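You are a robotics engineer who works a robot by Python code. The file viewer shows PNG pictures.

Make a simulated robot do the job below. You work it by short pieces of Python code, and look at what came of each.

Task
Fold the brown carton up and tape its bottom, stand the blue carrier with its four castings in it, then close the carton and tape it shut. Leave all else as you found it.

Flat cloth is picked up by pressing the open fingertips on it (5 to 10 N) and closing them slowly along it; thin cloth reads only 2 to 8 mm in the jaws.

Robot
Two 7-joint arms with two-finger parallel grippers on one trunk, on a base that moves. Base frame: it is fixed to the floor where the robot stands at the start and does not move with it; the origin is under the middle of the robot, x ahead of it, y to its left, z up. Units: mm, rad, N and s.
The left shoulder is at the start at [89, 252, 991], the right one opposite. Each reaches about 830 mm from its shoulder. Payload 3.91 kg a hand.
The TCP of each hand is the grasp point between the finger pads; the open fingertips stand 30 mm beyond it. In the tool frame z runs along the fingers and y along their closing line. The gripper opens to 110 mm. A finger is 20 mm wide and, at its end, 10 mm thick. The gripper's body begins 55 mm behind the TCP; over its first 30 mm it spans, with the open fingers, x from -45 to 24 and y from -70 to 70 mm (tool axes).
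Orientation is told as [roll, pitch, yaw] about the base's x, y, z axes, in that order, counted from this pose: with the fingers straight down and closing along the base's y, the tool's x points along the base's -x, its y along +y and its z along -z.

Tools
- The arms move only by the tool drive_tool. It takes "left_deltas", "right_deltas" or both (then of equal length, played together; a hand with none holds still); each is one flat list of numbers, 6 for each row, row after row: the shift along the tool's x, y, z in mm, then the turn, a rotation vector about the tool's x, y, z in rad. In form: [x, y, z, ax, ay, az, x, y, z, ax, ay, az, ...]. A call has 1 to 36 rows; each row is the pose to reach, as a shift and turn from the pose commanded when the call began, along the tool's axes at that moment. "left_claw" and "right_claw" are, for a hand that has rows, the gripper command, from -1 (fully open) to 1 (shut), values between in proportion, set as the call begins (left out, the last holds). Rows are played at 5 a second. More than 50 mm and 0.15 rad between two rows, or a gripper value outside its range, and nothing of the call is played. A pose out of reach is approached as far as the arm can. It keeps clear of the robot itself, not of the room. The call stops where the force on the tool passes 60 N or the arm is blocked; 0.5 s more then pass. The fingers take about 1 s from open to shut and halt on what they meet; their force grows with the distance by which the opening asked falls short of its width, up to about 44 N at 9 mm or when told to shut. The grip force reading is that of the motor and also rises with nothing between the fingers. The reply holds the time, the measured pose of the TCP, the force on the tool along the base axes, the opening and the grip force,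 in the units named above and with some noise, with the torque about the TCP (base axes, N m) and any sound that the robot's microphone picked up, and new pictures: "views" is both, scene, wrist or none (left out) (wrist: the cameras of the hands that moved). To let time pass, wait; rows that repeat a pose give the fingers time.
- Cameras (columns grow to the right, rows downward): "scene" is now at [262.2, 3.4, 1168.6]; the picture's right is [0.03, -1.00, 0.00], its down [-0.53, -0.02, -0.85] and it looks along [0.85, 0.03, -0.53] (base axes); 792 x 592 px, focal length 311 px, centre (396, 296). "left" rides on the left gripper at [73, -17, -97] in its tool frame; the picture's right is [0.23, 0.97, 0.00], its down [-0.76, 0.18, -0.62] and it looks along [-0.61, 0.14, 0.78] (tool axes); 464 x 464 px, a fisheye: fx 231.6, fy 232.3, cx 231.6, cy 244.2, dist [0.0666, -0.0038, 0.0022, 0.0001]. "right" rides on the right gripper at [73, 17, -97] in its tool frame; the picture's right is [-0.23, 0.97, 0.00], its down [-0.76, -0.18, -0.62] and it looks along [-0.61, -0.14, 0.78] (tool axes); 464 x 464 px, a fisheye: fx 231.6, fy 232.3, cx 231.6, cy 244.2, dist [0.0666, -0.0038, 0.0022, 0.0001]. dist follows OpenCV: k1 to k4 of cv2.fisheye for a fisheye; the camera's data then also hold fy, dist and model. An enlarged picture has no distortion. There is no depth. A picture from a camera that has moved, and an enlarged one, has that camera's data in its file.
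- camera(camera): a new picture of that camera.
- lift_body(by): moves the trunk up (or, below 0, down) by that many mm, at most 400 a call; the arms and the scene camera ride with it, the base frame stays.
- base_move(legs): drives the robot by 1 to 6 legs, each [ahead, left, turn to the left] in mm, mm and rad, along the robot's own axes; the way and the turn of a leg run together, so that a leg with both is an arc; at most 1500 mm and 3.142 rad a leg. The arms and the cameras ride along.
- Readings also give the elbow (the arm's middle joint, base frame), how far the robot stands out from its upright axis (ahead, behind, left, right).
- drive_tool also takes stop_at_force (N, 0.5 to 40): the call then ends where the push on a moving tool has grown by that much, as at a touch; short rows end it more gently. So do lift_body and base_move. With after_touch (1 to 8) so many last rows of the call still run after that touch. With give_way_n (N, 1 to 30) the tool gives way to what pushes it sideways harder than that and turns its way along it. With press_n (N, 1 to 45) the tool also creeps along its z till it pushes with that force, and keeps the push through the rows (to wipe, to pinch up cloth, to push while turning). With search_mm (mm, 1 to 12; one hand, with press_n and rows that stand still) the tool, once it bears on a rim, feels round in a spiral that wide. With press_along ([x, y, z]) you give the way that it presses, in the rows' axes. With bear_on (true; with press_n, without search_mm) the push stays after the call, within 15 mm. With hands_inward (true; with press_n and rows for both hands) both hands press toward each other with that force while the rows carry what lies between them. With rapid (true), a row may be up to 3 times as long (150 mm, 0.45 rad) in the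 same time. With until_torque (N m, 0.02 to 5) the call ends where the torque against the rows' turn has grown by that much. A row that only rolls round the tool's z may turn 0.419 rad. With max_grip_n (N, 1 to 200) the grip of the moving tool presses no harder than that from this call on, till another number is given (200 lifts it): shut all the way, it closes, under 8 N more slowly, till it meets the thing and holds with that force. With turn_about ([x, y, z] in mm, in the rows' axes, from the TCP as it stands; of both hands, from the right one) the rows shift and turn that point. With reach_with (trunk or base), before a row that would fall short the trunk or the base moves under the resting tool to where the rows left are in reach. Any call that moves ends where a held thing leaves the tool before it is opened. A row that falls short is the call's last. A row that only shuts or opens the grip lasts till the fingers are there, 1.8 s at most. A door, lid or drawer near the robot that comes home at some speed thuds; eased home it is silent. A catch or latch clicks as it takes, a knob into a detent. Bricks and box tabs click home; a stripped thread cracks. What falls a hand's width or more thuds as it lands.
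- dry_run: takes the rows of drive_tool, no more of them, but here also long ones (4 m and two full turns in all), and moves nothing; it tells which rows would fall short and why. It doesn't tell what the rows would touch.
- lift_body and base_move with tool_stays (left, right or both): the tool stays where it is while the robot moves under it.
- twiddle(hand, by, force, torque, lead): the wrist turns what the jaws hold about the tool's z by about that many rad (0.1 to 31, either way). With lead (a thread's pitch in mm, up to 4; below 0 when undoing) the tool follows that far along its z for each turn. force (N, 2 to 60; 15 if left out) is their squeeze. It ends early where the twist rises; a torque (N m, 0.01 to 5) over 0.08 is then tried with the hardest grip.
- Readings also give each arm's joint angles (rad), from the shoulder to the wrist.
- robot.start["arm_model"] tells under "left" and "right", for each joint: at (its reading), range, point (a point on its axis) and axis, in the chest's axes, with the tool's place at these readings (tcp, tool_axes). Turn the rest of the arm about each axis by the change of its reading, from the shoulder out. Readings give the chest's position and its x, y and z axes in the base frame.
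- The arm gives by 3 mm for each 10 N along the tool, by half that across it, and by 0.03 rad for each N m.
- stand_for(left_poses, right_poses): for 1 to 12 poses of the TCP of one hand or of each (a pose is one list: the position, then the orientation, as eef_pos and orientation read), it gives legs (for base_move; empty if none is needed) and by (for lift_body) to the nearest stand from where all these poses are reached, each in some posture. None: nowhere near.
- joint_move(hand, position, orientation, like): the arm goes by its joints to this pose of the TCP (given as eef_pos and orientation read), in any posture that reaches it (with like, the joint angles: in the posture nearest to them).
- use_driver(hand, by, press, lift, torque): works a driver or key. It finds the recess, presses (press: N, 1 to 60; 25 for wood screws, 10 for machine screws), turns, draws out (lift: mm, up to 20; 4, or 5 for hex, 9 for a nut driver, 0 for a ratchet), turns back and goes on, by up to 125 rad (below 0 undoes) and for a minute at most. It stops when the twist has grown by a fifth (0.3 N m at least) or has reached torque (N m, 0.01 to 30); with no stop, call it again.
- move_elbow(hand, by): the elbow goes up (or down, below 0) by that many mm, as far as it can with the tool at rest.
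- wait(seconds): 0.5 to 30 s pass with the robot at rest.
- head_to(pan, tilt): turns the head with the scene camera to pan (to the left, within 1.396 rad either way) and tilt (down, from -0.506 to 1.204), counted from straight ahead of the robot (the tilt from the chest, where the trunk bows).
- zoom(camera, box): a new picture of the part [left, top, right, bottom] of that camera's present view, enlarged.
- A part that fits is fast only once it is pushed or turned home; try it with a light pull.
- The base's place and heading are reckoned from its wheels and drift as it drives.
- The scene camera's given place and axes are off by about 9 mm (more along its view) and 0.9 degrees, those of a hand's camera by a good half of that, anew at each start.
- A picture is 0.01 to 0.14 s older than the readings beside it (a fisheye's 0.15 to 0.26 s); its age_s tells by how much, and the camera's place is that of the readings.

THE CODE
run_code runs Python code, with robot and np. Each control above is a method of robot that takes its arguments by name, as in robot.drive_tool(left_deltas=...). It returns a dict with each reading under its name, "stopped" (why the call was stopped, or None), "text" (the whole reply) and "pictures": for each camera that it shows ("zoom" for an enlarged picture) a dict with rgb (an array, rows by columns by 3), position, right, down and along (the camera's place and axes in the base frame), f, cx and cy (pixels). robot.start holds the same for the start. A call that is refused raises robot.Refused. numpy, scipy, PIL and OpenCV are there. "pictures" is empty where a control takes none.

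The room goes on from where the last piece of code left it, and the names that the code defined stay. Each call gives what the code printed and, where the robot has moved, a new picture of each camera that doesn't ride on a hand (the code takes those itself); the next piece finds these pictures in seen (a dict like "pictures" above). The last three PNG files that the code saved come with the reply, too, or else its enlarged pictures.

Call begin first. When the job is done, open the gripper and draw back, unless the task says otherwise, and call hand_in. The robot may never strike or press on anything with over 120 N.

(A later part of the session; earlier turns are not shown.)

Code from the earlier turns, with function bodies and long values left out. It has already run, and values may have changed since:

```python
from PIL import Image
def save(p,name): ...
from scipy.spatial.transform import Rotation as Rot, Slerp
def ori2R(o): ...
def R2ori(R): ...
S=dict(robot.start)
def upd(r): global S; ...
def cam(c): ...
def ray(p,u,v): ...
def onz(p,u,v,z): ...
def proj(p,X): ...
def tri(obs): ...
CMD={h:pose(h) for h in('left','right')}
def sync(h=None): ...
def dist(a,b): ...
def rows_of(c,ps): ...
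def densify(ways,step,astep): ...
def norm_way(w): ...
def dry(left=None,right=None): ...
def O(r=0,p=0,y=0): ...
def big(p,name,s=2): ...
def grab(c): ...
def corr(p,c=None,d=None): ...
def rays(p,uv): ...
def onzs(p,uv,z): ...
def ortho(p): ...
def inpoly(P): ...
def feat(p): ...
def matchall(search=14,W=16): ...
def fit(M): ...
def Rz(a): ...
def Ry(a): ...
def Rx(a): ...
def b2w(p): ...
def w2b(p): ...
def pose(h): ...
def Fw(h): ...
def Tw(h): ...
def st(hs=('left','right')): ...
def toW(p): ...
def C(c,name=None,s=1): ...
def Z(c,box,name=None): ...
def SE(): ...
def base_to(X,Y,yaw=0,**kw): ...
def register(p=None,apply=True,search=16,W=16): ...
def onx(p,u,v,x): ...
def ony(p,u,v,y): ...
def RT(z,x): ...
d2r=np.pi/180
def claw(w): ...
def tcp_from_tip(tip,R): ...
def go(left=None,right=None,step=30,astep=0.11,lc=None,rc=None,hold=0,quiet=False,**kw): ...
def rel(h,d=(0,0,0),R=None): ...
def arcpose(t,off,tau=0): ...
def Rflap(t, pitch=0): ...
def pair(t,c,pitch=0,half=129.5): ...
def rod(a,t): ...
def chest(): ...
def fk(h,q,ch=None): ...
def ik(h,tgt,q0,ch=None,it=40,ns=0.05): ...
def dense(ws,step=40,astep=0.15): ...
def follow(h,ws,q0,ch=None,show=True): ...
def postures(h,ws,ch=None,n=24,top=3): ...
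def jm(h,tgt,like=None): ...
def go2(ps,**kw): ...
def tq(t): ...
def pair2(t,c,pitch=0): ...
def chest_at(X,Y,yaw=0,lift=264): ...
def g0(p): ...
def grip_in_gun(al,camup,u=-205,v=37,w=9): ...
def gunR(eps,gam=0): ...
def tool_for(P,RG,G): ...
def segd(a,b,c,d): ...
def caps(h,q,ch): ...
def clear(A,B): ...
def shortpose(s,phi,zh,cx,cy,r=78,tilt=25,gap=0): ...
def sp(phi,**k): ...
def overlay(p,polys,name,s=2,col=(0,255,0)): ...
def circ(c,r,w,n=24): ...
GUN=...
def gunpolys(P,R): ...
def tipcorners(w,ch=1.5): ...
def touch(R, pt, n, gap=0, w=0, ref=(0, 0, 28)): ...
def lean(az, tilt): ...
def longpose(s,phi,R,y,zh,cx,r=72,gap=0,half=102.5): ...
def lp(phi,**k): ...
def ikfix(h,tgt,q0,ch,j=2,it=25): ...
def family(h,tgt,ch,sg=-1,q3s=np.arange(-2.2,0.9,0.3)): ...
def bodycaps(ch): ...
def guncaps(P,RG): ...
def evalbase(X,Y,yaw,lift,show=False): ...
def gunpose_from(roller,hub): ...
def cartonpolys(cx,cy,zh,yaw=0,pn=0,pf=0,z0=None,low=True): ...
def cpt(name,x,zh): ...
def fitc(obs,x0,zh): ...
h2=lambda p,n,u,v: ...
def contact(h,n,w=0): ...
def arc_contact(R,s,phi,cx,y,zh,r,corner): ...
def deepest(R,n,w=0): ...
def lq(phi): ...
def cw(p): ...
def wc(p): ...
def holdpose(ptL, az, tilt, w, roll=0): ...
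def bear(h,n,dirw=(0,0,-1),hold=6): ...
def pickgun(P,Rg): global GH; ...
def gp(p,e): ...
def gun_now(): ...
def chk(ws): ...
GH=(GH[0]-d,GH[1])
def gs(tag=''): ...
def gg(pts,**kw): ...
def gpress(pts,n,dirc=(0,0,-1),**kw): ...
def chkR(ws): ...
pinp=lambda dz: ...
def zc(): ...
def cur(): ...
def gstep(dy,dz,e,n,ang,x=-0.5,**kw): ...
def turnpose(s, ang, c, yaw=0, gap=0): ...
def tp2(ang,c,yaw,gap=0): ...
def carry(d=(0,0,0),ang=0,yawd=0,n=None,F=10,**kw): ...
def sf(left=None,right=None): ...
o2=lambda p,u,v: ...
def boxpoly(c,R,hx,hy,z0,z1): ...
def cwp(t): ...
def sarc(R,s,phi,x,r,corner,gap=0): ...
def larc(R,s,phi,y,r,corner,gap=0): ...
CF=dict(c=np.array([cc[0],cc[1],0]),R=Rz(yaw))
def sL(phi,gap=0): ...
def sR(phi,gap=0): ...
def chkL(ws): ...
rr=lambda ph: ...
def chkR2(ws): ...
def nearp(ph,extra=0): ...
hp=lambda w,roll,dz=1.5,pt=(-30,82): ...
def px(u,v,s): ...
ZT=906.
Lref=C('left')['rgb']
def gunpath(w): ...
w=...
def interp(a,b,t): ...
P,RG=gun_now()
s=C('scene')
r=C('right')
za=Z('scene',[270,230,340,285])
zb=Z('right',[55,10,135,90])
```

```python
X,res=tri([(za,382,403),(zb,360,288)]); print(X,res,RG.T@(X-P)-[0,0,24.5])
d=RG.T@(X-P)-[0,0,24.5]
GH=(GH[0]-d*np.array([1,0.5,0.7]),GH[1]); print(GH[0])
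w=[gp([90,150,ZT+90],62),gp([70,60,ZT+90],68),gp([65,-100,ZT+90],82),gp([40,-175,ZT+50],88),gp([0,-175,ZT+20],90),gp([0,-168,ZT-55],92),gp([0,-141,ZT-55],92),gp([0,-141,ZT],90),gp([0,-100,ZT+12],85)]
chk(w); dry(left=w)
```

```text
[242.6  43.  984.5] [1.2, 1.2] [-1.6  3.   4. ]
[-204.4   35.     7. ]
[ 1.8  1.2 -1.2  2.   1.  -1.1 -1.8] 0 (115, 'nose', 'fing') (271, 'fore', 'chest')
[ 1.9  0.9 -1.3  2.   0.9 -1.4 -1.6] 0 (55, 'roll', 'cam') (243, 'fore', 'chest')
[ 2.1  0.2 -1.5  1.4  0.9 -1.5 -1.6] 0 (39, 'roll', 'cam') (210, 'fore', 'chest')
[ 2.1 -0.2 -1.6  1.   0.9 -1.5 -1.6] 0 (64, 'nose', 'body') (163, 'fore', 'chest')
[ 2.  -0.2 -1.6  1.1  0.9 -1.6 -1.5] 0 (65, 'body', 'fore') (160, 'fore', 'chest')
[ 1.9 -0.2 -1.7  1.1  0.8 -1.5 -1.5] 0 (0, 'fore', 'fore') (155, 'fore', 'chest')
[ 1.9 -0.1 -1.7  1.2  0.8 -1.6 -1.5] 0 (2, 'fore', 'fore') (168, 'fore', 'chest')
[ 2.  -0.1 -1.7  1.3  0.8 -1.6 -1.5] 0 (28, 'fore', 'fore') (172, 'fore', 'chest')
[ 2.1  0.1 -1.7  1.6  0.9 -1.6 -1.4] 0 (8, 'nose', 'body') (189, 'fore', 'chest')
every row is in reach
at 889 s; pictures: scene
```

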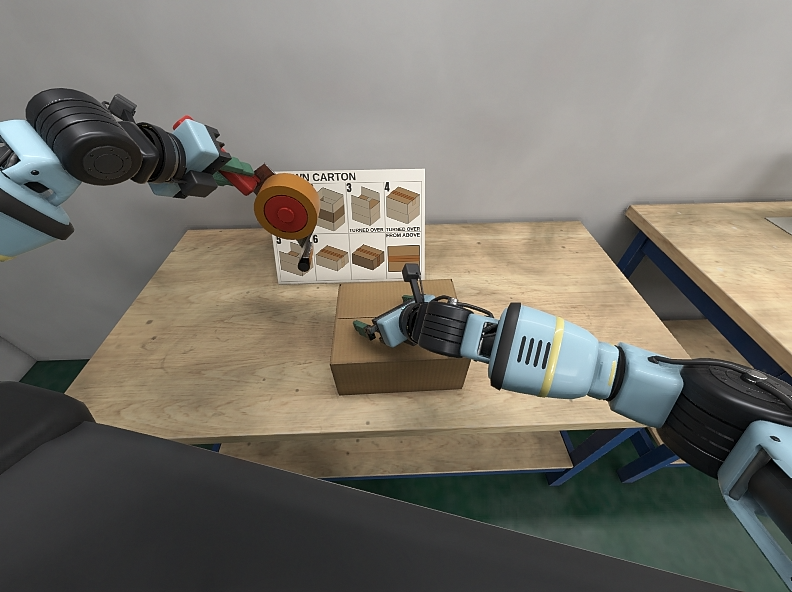

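```python
ch=chest(); tL=gp([0,-160,ZT-58],92)
FL=family('left',tL,ch,q3s=np.array([-2.1,-1.9,-1.7,-1.5]))
FR=family('right',pose('right'),ch,q3s=np.array([-1.8,-1.6,-1.5,-1.4,-1.3,-1.2,-1.0]))
print(S['right_joint angles'])
for qr,mr in FR:
    RC=caps('right',qr,ch); print('R',qr,round(mr,2),fk('right',qr,ch)[2][3],fk('right',qr,ch)[2][5])
    print('    ',[(round(q[2],1),clear(caps('left',q,ch),RC)) for q,m in FL])
```

```text
[1.48, 0.175, -1.585, 1.529, 0.501, -0.721, -2.264]
R [ 1.6  0.2 -1.8  1.5  0.5 -0.6 -2. ] 0.55 [-113.7 -470.4 1129.3] [  28.8 -211.  1041.4]
     [(np.float64(-2.1), (-7, 'wr', 'fore')), (np.float64(-1.9), (-10, 'fore', 'fore')), (np.float64(-1.7), (-18, 'fore', 'fore')), (np.float64(-1.5), (-27, 'fore', 'fore'))]
R [ 1.5  0.2 -1.6  1.5  0.5 -0.7 -2.2] 0.57 [-129.6 -472.4 1085.9] [  28.7 -211.1 1041.4]
     [(np.float64(-2.1), (12, 'fore', 'fore')), (np.float64(-1.9), (5, 'fore', 'fore')), (np.float64(-1.7), (-4, 'fore', 'fore')), (np.float64(-1.5), (-13, 'fore', 'fore'))]
R [ 1.4  0.2 -1.5  1.5  0.5 -0.8 -2.4] 0.57 [-138.5 -469.4 1064.9] [  28.8 -211.1 1041.4]
     [(np.float64(-2.1), (19, 'fore', 'fore')), (np.float64(-1.9), (11, 'fore', 'fore')), (np.float64(-1.7), (2, 'fore', 'fore')), (np.float64(-1.5), (-8, 'fore', 'fore'))]
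R [ 1.3  0.2 -1.4  1.5  0.5 -0.8 -2.5] 0.54 [-148.1 -464.  1044.5] [  28.8 -211.  1041.4]
     [(np.float64(-2.1), (24, 'fore', 'fore')), (np.float64(-1.9), (16, 'fore', 'fore')), (np.float64(-1.7), (7, 'fore', 'fore')), (np.float64(-1.5), (-2, 'fore', 'fore'))]
R [ 1.3  0.1 -1.3  1.5  0.5 -0.8 -2.6] 0.44 [-158.3 -456.1 1025. ] [  28.8 -211.  1041.4]
     [(np.float64(-2.1), (30, 'fore', 'fore')), (np.float64(-1.9), (22, 'fore', 'fore')), (np.float64(-1.7), (13, 'fore', 'fore')), (np.float64(-1.5), (3, 'fore', 'fore'))]
R [ 1.2  0.1 -1.2  1.5  0.5 -0.9 -2.7] 0.34 [-169.  -445.5 1006.4] [  28.8 -211.  1041.4]
     [(np.float64(-2.1), (35, 'fore', 'fore')), (np.float64(-1.9), (27, 'fore', 'fore')), (np.float64(-1.7), (18, 'fore', 'fore')), (np.float64(-1.5), (8, 'fore', 'fore'))]
R [ 1.   0.  -1.   1.5  0.4 -0.9 -2.9] 0.13 [-191.8 -416.2  973.3] [  28.7 -211.1 1041.4]
     [(np.float64(-2.1), (44, 'body', 'wr')), (np.float64(-1.9), (37, 'fore', 'fore')), (np.float64(-1.7), (28, 'fore', 'fore')), (np.float64(-1.5), (13, 'fore', 'wr'))]
at 889 s; pictures: none, as the robot has not moved
```

```python
r=upd(robot.move_elbow(hand='right',by=-35)); st(['right']); print(r['stopped'])
r=upd(robot.move_elbow(hand='right',by=-30)); upd(robot.wait(seconds=0.5)); st(['right']); print(r['stopped'])
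print(CMD['right'][0]); sync('right')
bear('right',20,hold=8)
p,R=pose('right'); print([wc(p+R@np.array([-8.5,s*60,29.7])) for s in(-1,1)])
r=C('right'); overlay(r,cartonpolys(CF['c'][0],CF['c'][1],ZT-3,0.95*d2r,pf=90,pn=90,low=False),'b.png',2)
chk(w)
```

```text
right p [ 158.  -126.8  930.5] o [0.0, 0.95, -2.56] F [ 0.2 -0.5 20.1] T [0.31, -0.21, -0.02] w 109.9 g 0.1 elb [-142. -466. 1053.] q [ 1.4  0.2 -1.4  1.5  0.5 -0.8 -2.4]
None
right p [ 157.6 -126.5  930.5] o [0.0, 0.95, -2.56] F [-0.4  0.3 19.6] T [0.23, -0.24, 0.0] w 109.9 g 0.1 elb [-159. -452. 1021.] q [ 1.2  0.1 -1.3  1.5  0.5 -0.8 -2.6]
None
[ 157.  -126.5  929.8]
right p [ 158.  -126.4  930.5] o [-0.0, 0.95, -2.56] F [-0.1  0.2 18.8] T [0.17, -0.3, 0.0] w 109.9 g 0.1 elb [-159. -452. 1021.] q [ 1.2  0.1 -1.3  1.5  0.5 -0.8 -2.6]
[array([-30.7,  81.9, 906.3]), array([ 33.5, -19.5, 906.2])]
[ 1.8  1.2 -1.2  2.   1.  -1.1 -1.8] 0 (116, 'nose', 'fing') (270, 'fore', 'chest')
[ 1.9  0.9 -1.3  2.   0.9 -1.4 -1.6] 0 (55, 'roll', 'cam') (242, 'fore', 'chest')
[ 2.1  0.2 -1.6  1.4  0.9 -1.5 -1.6] 0 (38, 'roll', 'cam') (210, 'fore', 'chest')
[ 2.1 -0.2 -1.6  1.   0.9 -1.5 -1.6] 0 (63, 'nose', 'body') (163, 'fore', 'chest')
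[ 2.  -0.2 -1.6  1.1  0.9 -1.6 -1.5] 0 (70, 'nose', 'body') (160, 'fore', 'chest')
[ 1.9 -0.2 -1.7  1.1  0.8 -1.5 -1.5] 0 (18, 'fore', 'fore') (154, 'fore', 'chest')
[ 1.9 -0.1 -1.7  1.2  0.8 -1.6 -1.5] 0 (19, 'fore', 'fore') (168, 'fore', 'chest')
[ 2.  -0.1 -1.7  1.3  0.8 -1.6 -1.5] 0 (44, 'nose', 'body') (172, 'fore', 'chest')
[ 2.   0.1 -1.7  1.6  0.9 -1.6 -1.3] 0 (6, 'nose', 'body') (189, 'fore', 'chest')
at 893 s; pictures: scene, b.png
```

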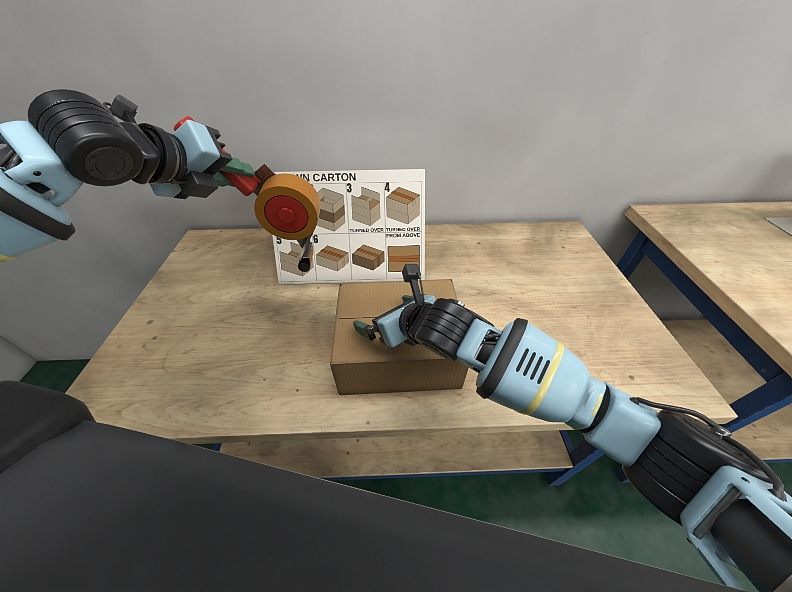

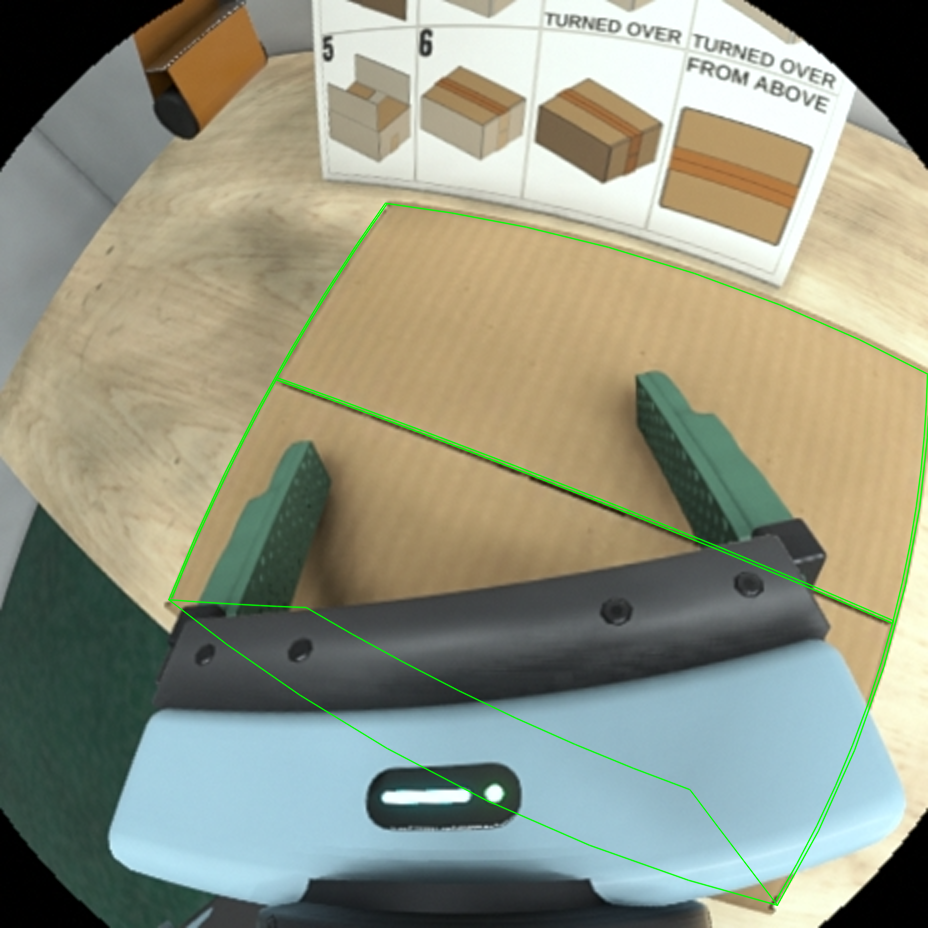

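```python
for t in w[:5]:
    r=go(left=t,step=15,astep=0.06,hold=1)
    if r['stopped']: break
upd(robot.wait(seconds=0.5)); st(); F0=Fw('left'); print('F0',F0); gs()
chk(w[5:])
P,RG=gun_now()
s=C('scene'); overlay(s,gunpolys(P,RG),'a.png',2)
r=C('right'); overlay(r,gunpolys(P,RG),'b.png',2)
```

```text
left p [ 253.7   70.7 1193.7] o [0.69, 0.74, -2.61] F [-0.2 -0.2 -3.7] T [0.21, 0.05, 0.02] w 21.7 g 44.6 elb [ -61.  365. 1209.] q [ 1.8  1.2 -1.2  2.   1.  -1.1 -1.8]
left p [ 234.8  -39.5 1200.9] o [0.56, 0.79, -2.7] F [ 0.1 -0.6 -4.3] T [0.21, 0.07, 0.0] w 21.7 g 43.8 elb [   1.  284. 1223.] q [ 1.9  0.9 -1.3  1.9  0.9 -1.4 -1.6]
left p [ 234.1 -251.2 1204.7] o [0.22, 0.86, -2.96] F [ 0.1 -0.2 -4.1] T [0.12, 0.04, 0.02] w 21.7 g 43.9 elb [  33.   58. 1262.] q [ 2.   0.2 -1.4  1.4  0.8 -1.6 -1.7]
left p [ 211.3 -346.9 1161.8] o [0.06, 0.87, -3.08] F [ 0.1 -0.4 -4.2] T [0.08, 0.03, 0.01] w 21.7 g 43.4 elb [  -3.  -46. 1249.] q [ 2.  -0.2 -1.5  1.   0.8 -1.5 -1.7]
left p [ 171.8 -355.4 1131.7] o [-0.0, 0.87, -3.12] F [ 1.  -0.3 -4.4] T [0.04, 0.0, -0.01] w 21.7 g 43.9 elb [  -6.  -50. 1234.] q [ 1.9 -0.2 -1.5  1.1  0.7 -1.6 -1.6]
left p [ 171.8 -355.5 1131.8] o [-0.0, 0.87, -3.12] F [ 1.2  0.5 -4.3] T [0.08, 0.01, 0.01] w 21.7 g 44.4 elb [  -6.  -50. 1234.] q [ 1.9 -0.2 -1.5  1.1  0.7 -1.6 -1.6]
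right p [ 158.1 -126.8  930.4] o [-0.0, 0.95, -2.56] F [ 0.2 -0.6 20.2] T [0.25, -0.26, -0.02] w 109.9 g 0.0 elb [-163. -451. 1025.] q [ 1.2  0.1 -1.3  1.5  0.5 -0.8 -2.6]
F0 [ 1.2  0.5 -4.3]
 roller [   2.  -173.1   21.4] eps 90.1 F [0. 0. 0.] T [0.08, 0.01, 0.01] w 21.7 | R [ 0.2 -0.6 20.2] [ 158.1 -126.8  930.4]
[ 1.8 -0.2 -1.7  1.1  0.7 -1.5 -1.5] 0 (16, 'fore', 'fore') (154, 'fore', 'chest')
[ 1.9 -0.1 -1.7  1.2  0.7 -1.6 -1.5] 0 (17, 'fore', 'fore') (168, 'fore', 'chest')
[ 2.  -0.1 -1.6  1.3  0.8 -1.6 -1.5] 0 (43, 'fore', 'fore') (172, 'fore', 'chest')
[ 2.   0.1 -1.7  1.6  0.9 -1.6 -1.4] 0 (7, 'nose', 'body') (189, 'fore', 'chest')
at 906 s; pictures: scene, a.png, b.png
```

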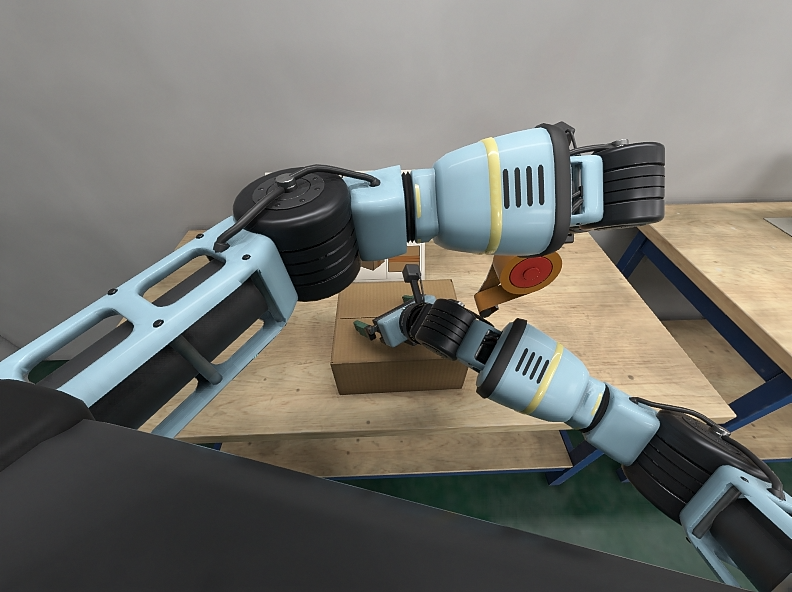

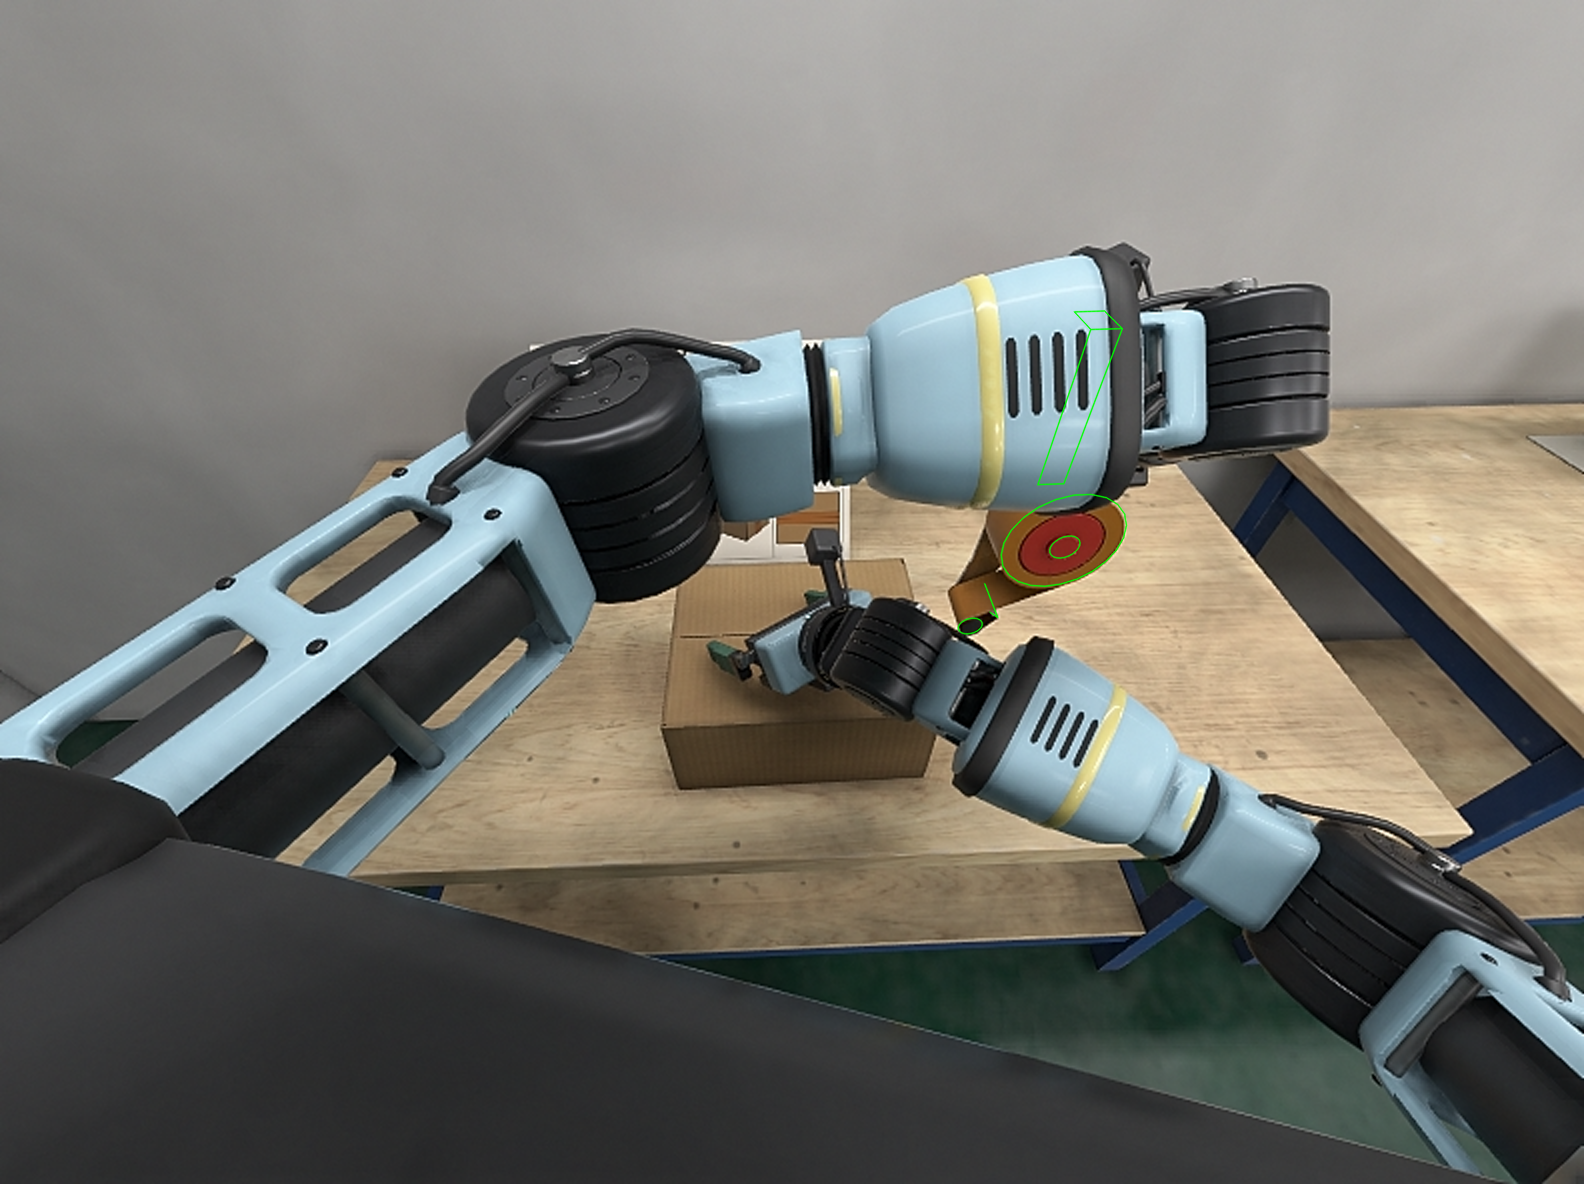

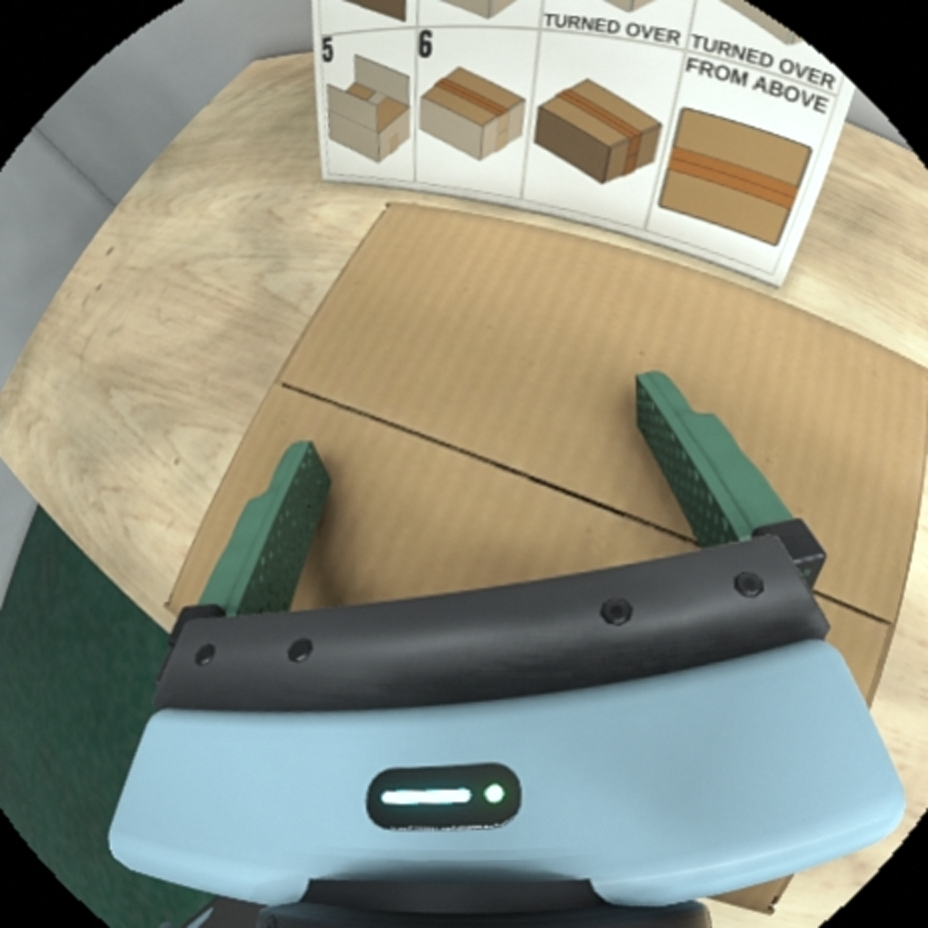

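```python
F0=np.array([0.5,0,-4.3])
gg([(-0.5,-170,-15,91)],step=8)
gg([(-0.5,-168,-55,92)],step=6)
gg([(-0.5,-152,-55,92)],step=3)
st()
for y in (-148,-145,-142):
    gg([(-0.5,y,-55,92)],step=1.5)
s=C('scene','a.png',2); l=C('left','b.png',2)
```

```text
roller [   1.1 -170.9  -13.8] eps 90.8 F [ 0.3 -0.7  0. ] T [0.09, 0.03, 0.02] w 21.7 | R [-0.3 -0.2 20.5] [ 158.1 -126.8  930.4]
 roller [   1.1 -165.9  -52.5] eps 92.2 F [-0.4  0.8  0.9] T [0.06, 0.03, -0.01] w 21.7 | R [-0.2  0.1 20. ] [ 158.1 -126.8  930.4]
 roller [   2.3 -149.5  -54.1] eps 92.2 F [-1.4 -0.4  0.6] T [0.1, 0.03, 0.03] w 21.7 | R [-0.3 -1.1 19.9] [ 158.  -126.8  930.4]
left p [ 171.4 -339.5 1054.8] o [-0.06, 0.87, 3.11] F [-0.9 -0.4 -3.7] T [0.1, 0.03, 0.03] w 21.7 g 44.4 elb [   3.  -39. 1198.] q [ 1.8 -0.2 -1.6  1.2  0.7 -1.6 -1.5]
right p [ 158.  -126.8  930.4] o [0.0, 0.95, -2.56] F [-0.3 -1.1 19.9] T [0.25, -0.26, -0.01] w 109.9 g 0.0 elb [-163. -451. 1025.] q [ 1.2  0.1 -1.3  1.5  0.5 -0.8 -2.6]
 roller [   1.9 -147.4  -53.4] eps 92.2 F [-0.5  0.9  0.1] T [0.06, 0.06, 0.01] w 21.7 | R [ 0.7 -0.3 19.5] [ 158.  -126.8  930.4]
 roller [  -0.6 -144.7  -54.5] eps 92.0 F [-0.3 -0.4  0.2] T [-0.03, 0.02, 0.02] w 21.7 | R [-0.3  0.1 20.3] [ 158.  -126.8  930.4]
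 roller [   1.8 -144.2  -55.5] eps 91.4 F [-0.6 -2.7  0. ] T [-0.41, -0.01, -0.04] w 21.7 | R [ 0.   0.1 20.9] [ 158.  -126.8  930.4]
at 917 s; pictures: scene, a.png, b.png
```

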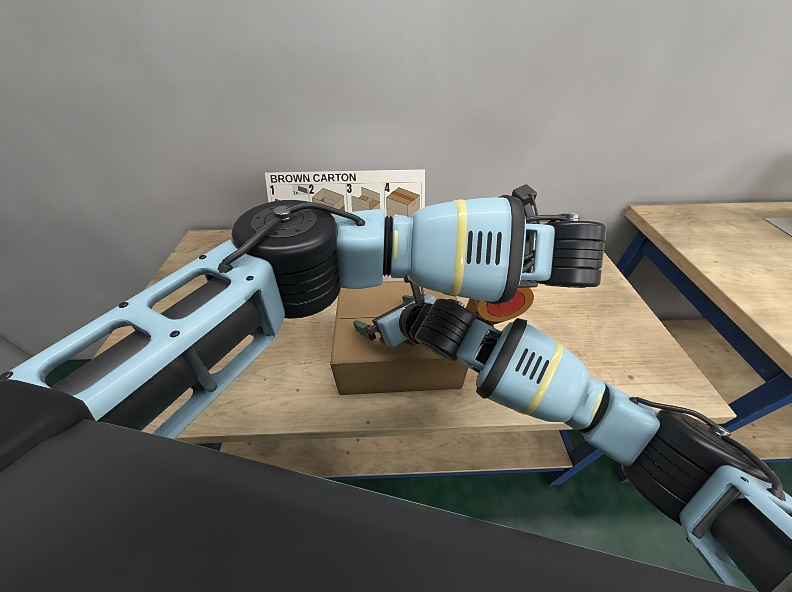

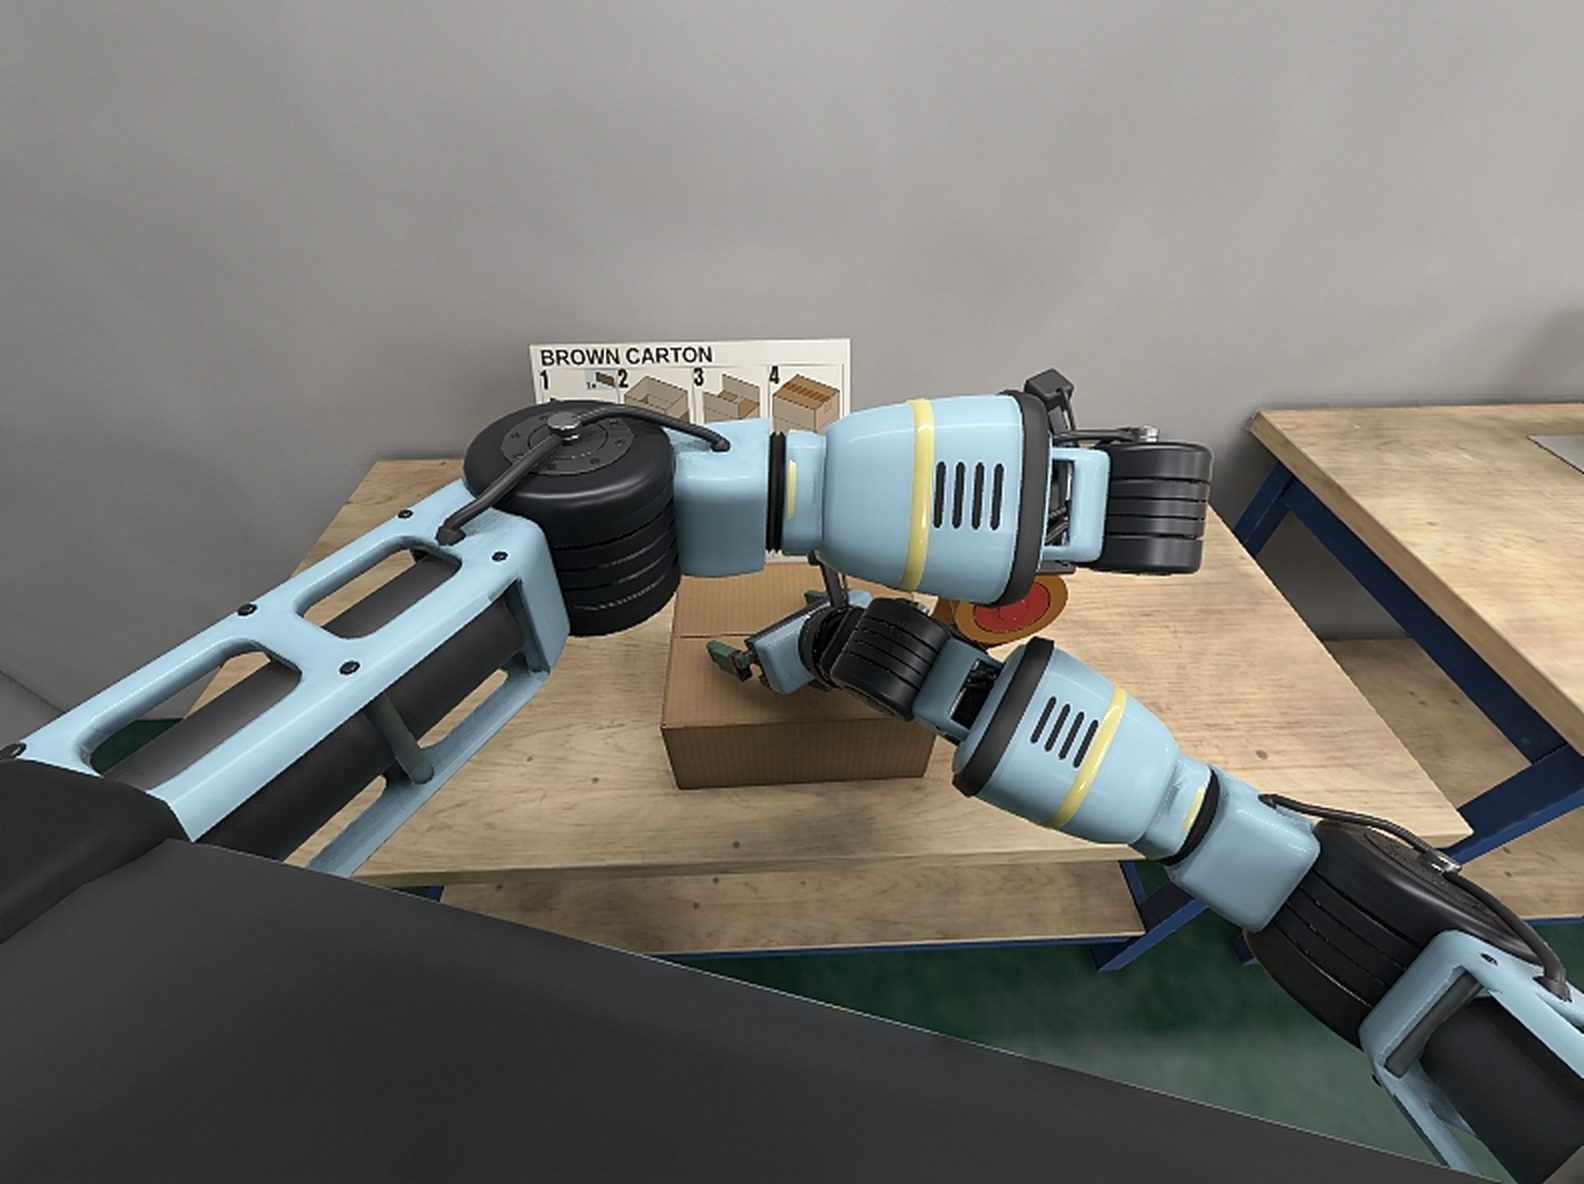

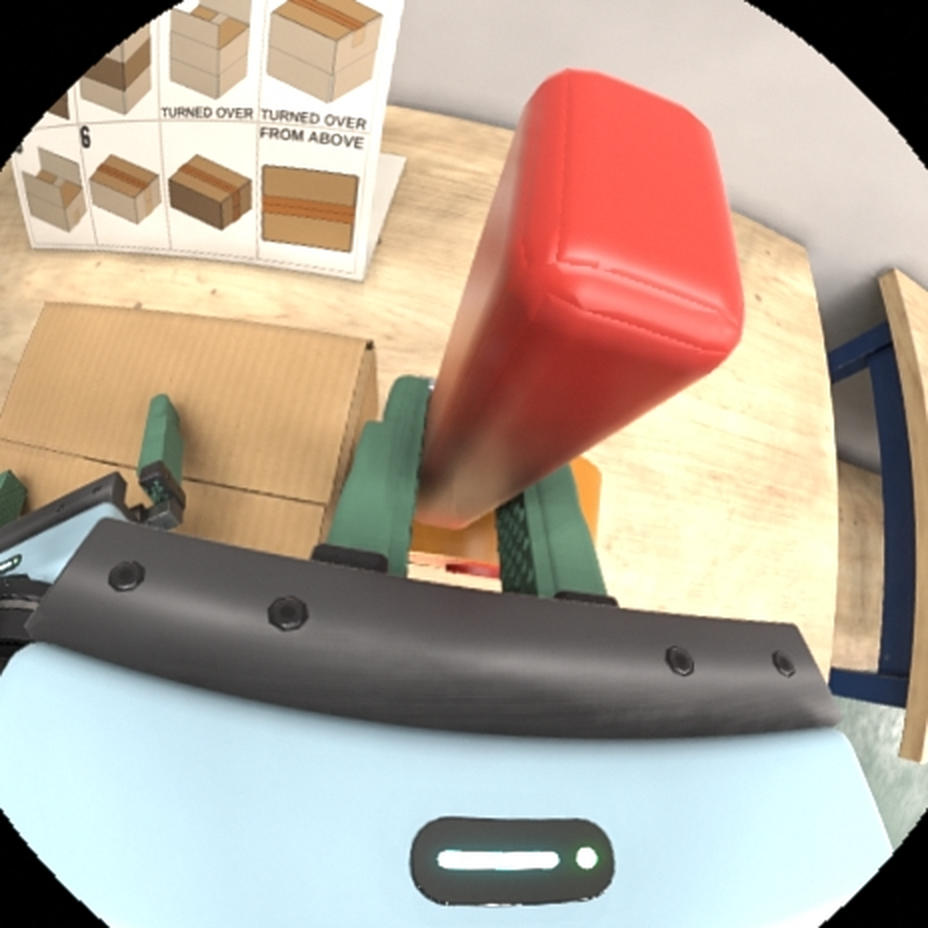

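```python
gg([(-1,-139,-55,92)],step=1.5)
gg([(-1,-137,-55,92)],step=1,hold=3)
for z in (-45,-32,-18,-6):
    gg([(-1,-137,z,92)],step=2.5)
```

```text
roller [   0.1 -145.5  -55.4] eps 90.8 F [-0.  -3.   2.2] T [-0.71, 0.01, -0.08] w 21.7 | R [ 0.6  0.1 21.3] [ 158.  -126.9  930.4]
  >> ['heard: rip']
 roller [   0.7 -143.7  -54.1] eps 90.4 F [-0.3 -6.4  0.3] T [-0.88, -0.06, -0.07] w 21.7 | R [-0.2 -0.5 20.2] [ 157.9 -127.   930.4]
 roller [  -0.6 -142.9  -44.2] eps 90.3 F [-0.5 -4.6  1.3] T [-0.91, 0.07, -0.08] w 21.7 | R [-0.4 -0.  20.7] [ 158.  -126.9  930.4]
  >> ['heard: rip']
 roller [   0.6 -144.4  -32.9] eps 90.4 F [-0.3 -4.5  0.8] T [-0.92, 0.05, -0.09] w 21.7 | R [-0.6  0.2 20.5] [ 158.  -126.9  930.4]
  >> ['heard: rip']
 roller [  -0.2 -143.4  -17.9] eps 90.5 F [-0.5 -4.6 -0.8] T [-0.86, 0.05, -0.09] w 21.7 | R [ 0.4  0.4 19.5] [ 158.  -127.   930.4]
 roller [  -0.  -144.2   -6.3] eps 90.3 F [ 0.6 -4.8  0.3] T [-0.97, 0.03, -0.12] w 21.7 | R [-0.2  0.6 20.4] [ 158.  -127.   930.4]
at 927 s; pictures: scene
```

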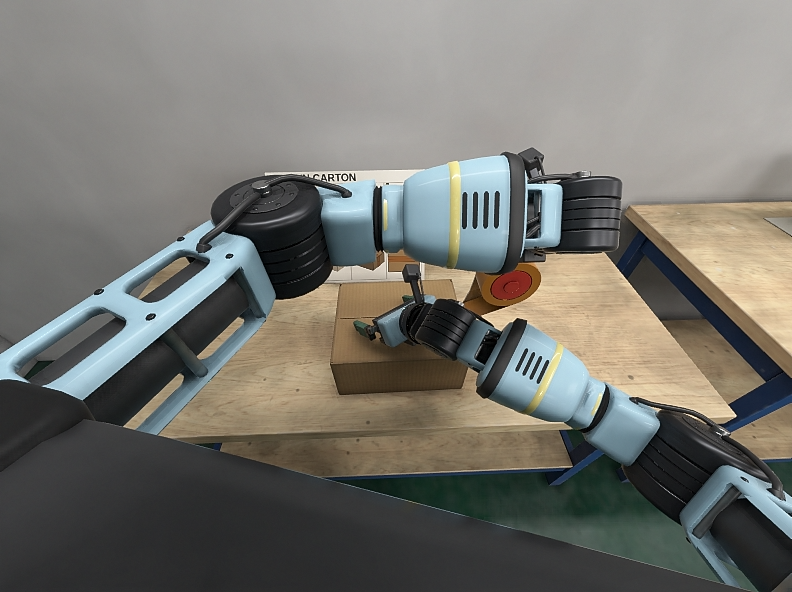

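```python
for y,z in ((-136.8,-1),(-136.2,3),(-134.5,7),(-131,9)):
    gg([(-1,y,z,92)],step=1.5)
```

```text
>> ['heard: rip']
 roller [   0.3 -142.4   -0. ] eps 91.0 F [-0.1 -3.5  1.8] T [-0.55, 0.01, -0.07] w 21.7 | R [ 0.2  0.4 19.9] [ 158.  -127.   930.4]
 roller [   0.2 -138.9    4.4] eps 91.8 F [-0.3 -1.4  3.4] T [-0.09, -0.01, 0.01] w 21.7 | R [-0.4 -0.  20. ] [ 157.9 -127.   930.4]
 roller [  -0.7 -136.     6. ] eps 91.2 F [-0.5 -3.5  1.8] T [-0.53, -0.08, -0.07] w 21.7 | R [-0.2 -0.6 20.4] [ 157.9 -127.   930.4]
 roller [  -1.5 -131.8    8.8] eps 91.5 F [-0.5 -2.9  3.4] T [-0.42, -0.04, -0.01] w 21.7 | R [ 0.4 -0.3 20.4] [ 157.9 -127.   930.4]
at 933 s; pictures: scene
```

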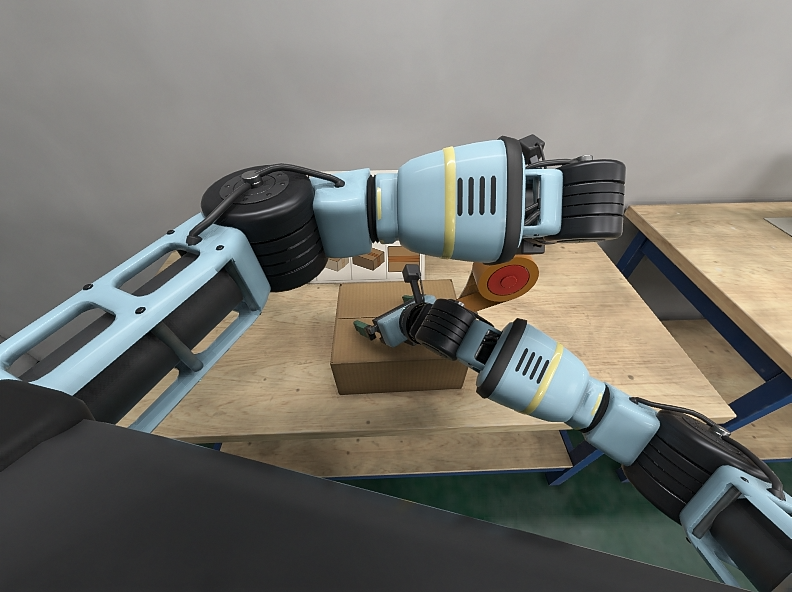

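```python
gg([(-1,-127,10,91.5)],step=1.5)
gpress([(-1,-120,zc(),91)],7,step=1.5)
gpress([(-1,-110,zc(),90)],8,step=2)
chk([gp([-1,-100,ZT+zc()],90)])
P,RG=gun_now()
r=C('right'); overlay(r,gunpolys(P,RG),'b.png',2); l=C('left','a.png',2)
```

```text
roller [  -0.8 -121.7   10.8] eps 92.2 F [0.4 0.1 4.8] T [0.27, -0.03, 0.03] w 21.7 | R [-0.2 -0.5 20.9] [ 157.8 -126.7  930.4]
 roller [  -1.5 -121.7   11.2] eps 90.9 F [-1.8 -0.9  6.9] T [0.2, 0.01, -0.03] w 21.7 | R [ 0.7 -0.1 20.1] [ 157.7 -126.7  930.4]
 roller [  -1.1 -110.3   10.5] eps 89.7 F [-1.1 -0.4  8.6] T [0.12, -0.11, 0.01] w 21.7 | R [-0.1 -0.2 20.6] [ 157.6 -126.7  930.4]
[ 2.   0.1 -1.6  1.5  0.8 -1.6 -1.5] 0 (11, 'nose', 'body') (188, 'fore', 'chest')
at 940 s; pictures: scene, b.png, a.png
```

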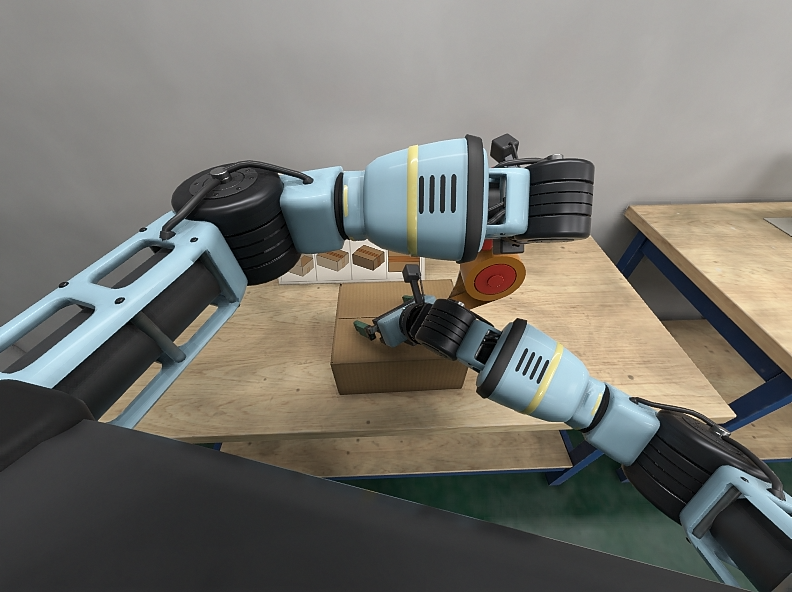

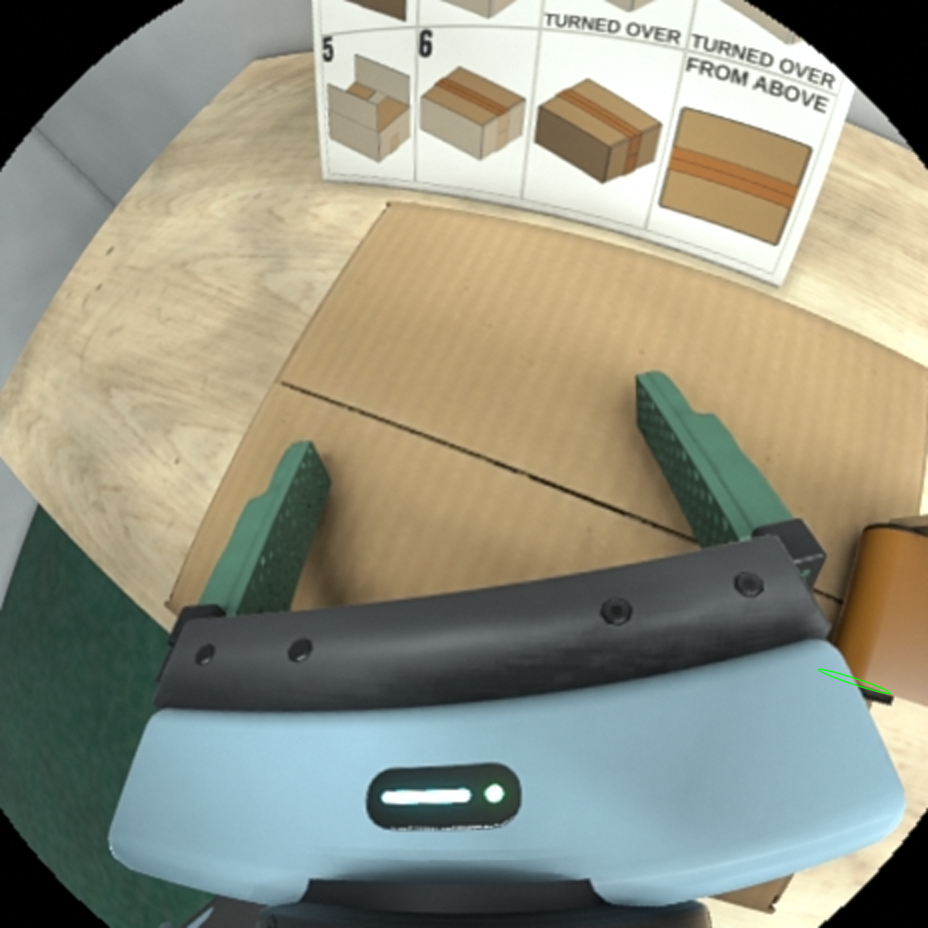

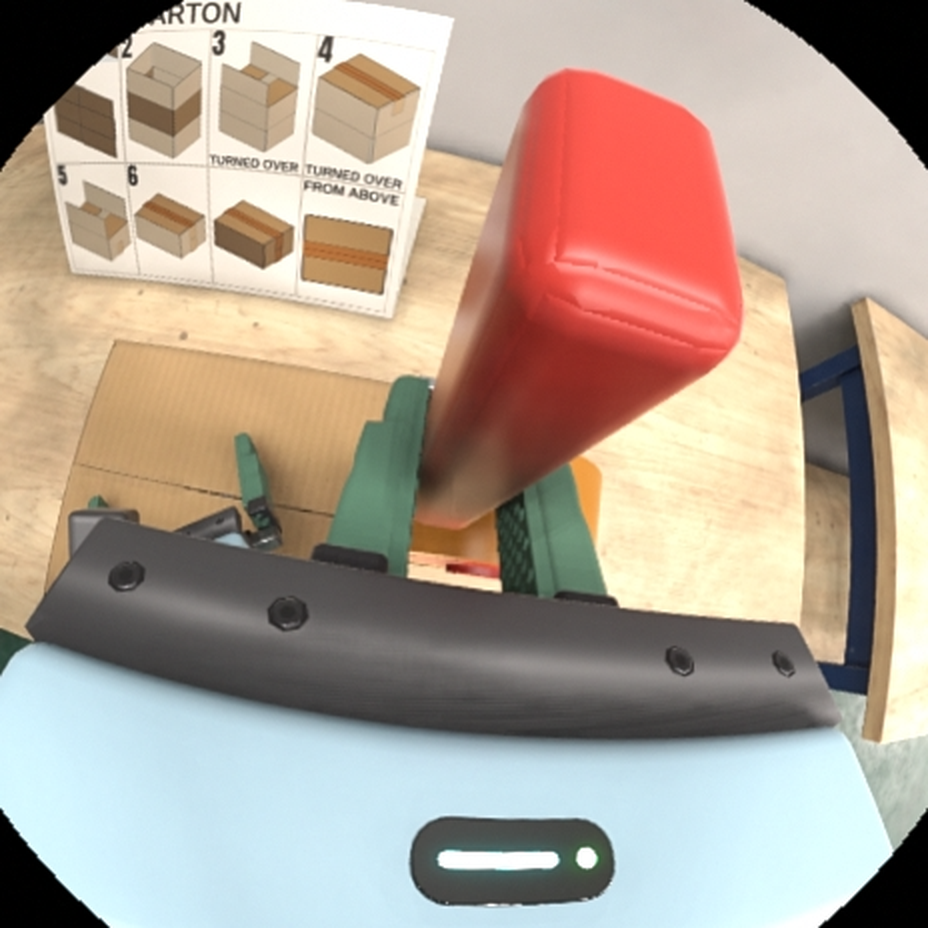

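```python
gpress([(-1,-99,zc(),89)],9,step=2)
z=Z('right',[384,230,464,380],'a.png')
```

```text
>> ['heard: rip']
 roller [ -1.4 -97.8  11.8] eps 89.1 F [-0.3 -0.4 10.1] T [0.18, -0.09, 0.0] w 21.7 | R [ 1.   0.2 18.7] [ 157.6 -126.7  930.4]
at 942 s; pictures: scene, a.png
```

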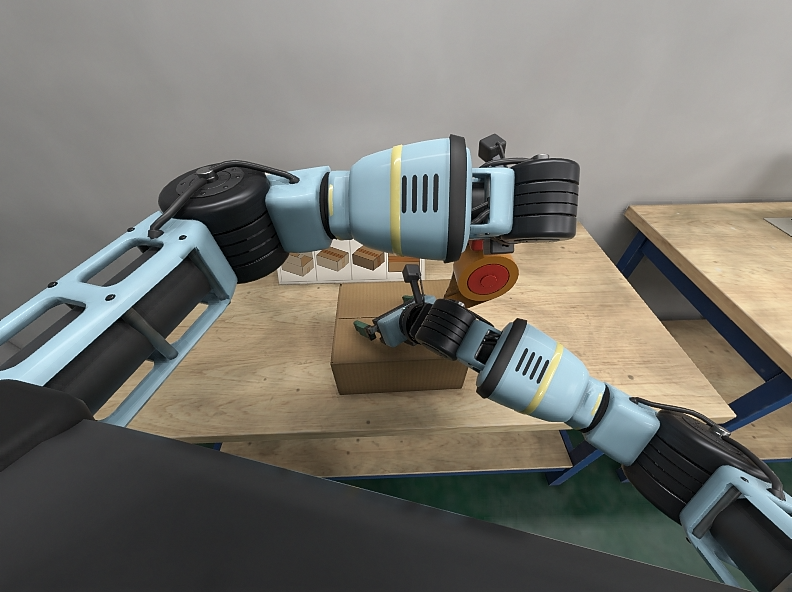

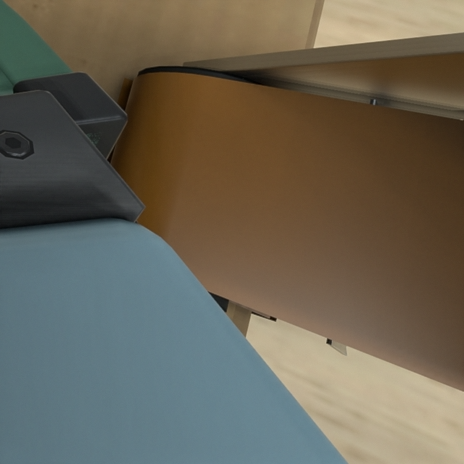

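```python
bear('left',14,hold=6); gs()
c=CMD['right']; pr=pose('right')
wR=[(pr[0]+[0,3,10],c[1]),(pr[0]+[-25,15,25],c[1]),holdpose(cw([-92,50,ZT+22]),0,60,110),holdpose(cw([-92,50,ZT+2]),0,60,110)]
chkR(wR); dry(right=wR)
```

```text
left p [ 167.1 -277.  1122.8] o [0.03, 0.87, -3.1] F [-0.6 -1.6 10.2] T [0.22, -0.02, -0.03] w 21.7 g 43.9 elb [  32.   28. 1224.] q [ 1.9  0.1 -1.5  1.5  0.7 -1.7 -1.5]
 roller [ -1.3 -98.4  11.8] eps 89.0 F [-1.2 -1.6 14.5] T [0.22, -0.02, -0.03] w 21.7 | R [ 1.1 -0.5 19.8] [ 156.8 -126.8  929.9]
[ 1.5  0.2 -1.6  1.5  0.5 -0.7 -2.3] 0 (7, 'body', 'nose')
[ 1.6  0.2 -1.7  1.6  0.5 -0.8 -2.1] 0 (21, 'body', 'nose')
[ 1.3  0.2 -1.6  1.9 -0.  -1.5 -1.7] 0 (46, 'cam', 'body')
[ 1.3  0.2 -1.6  1.9 -0.1 -1.5 -1.7] 0 (74, 'fing', 'nose')
every row is in reach
at 945 s; pictures: scene
```

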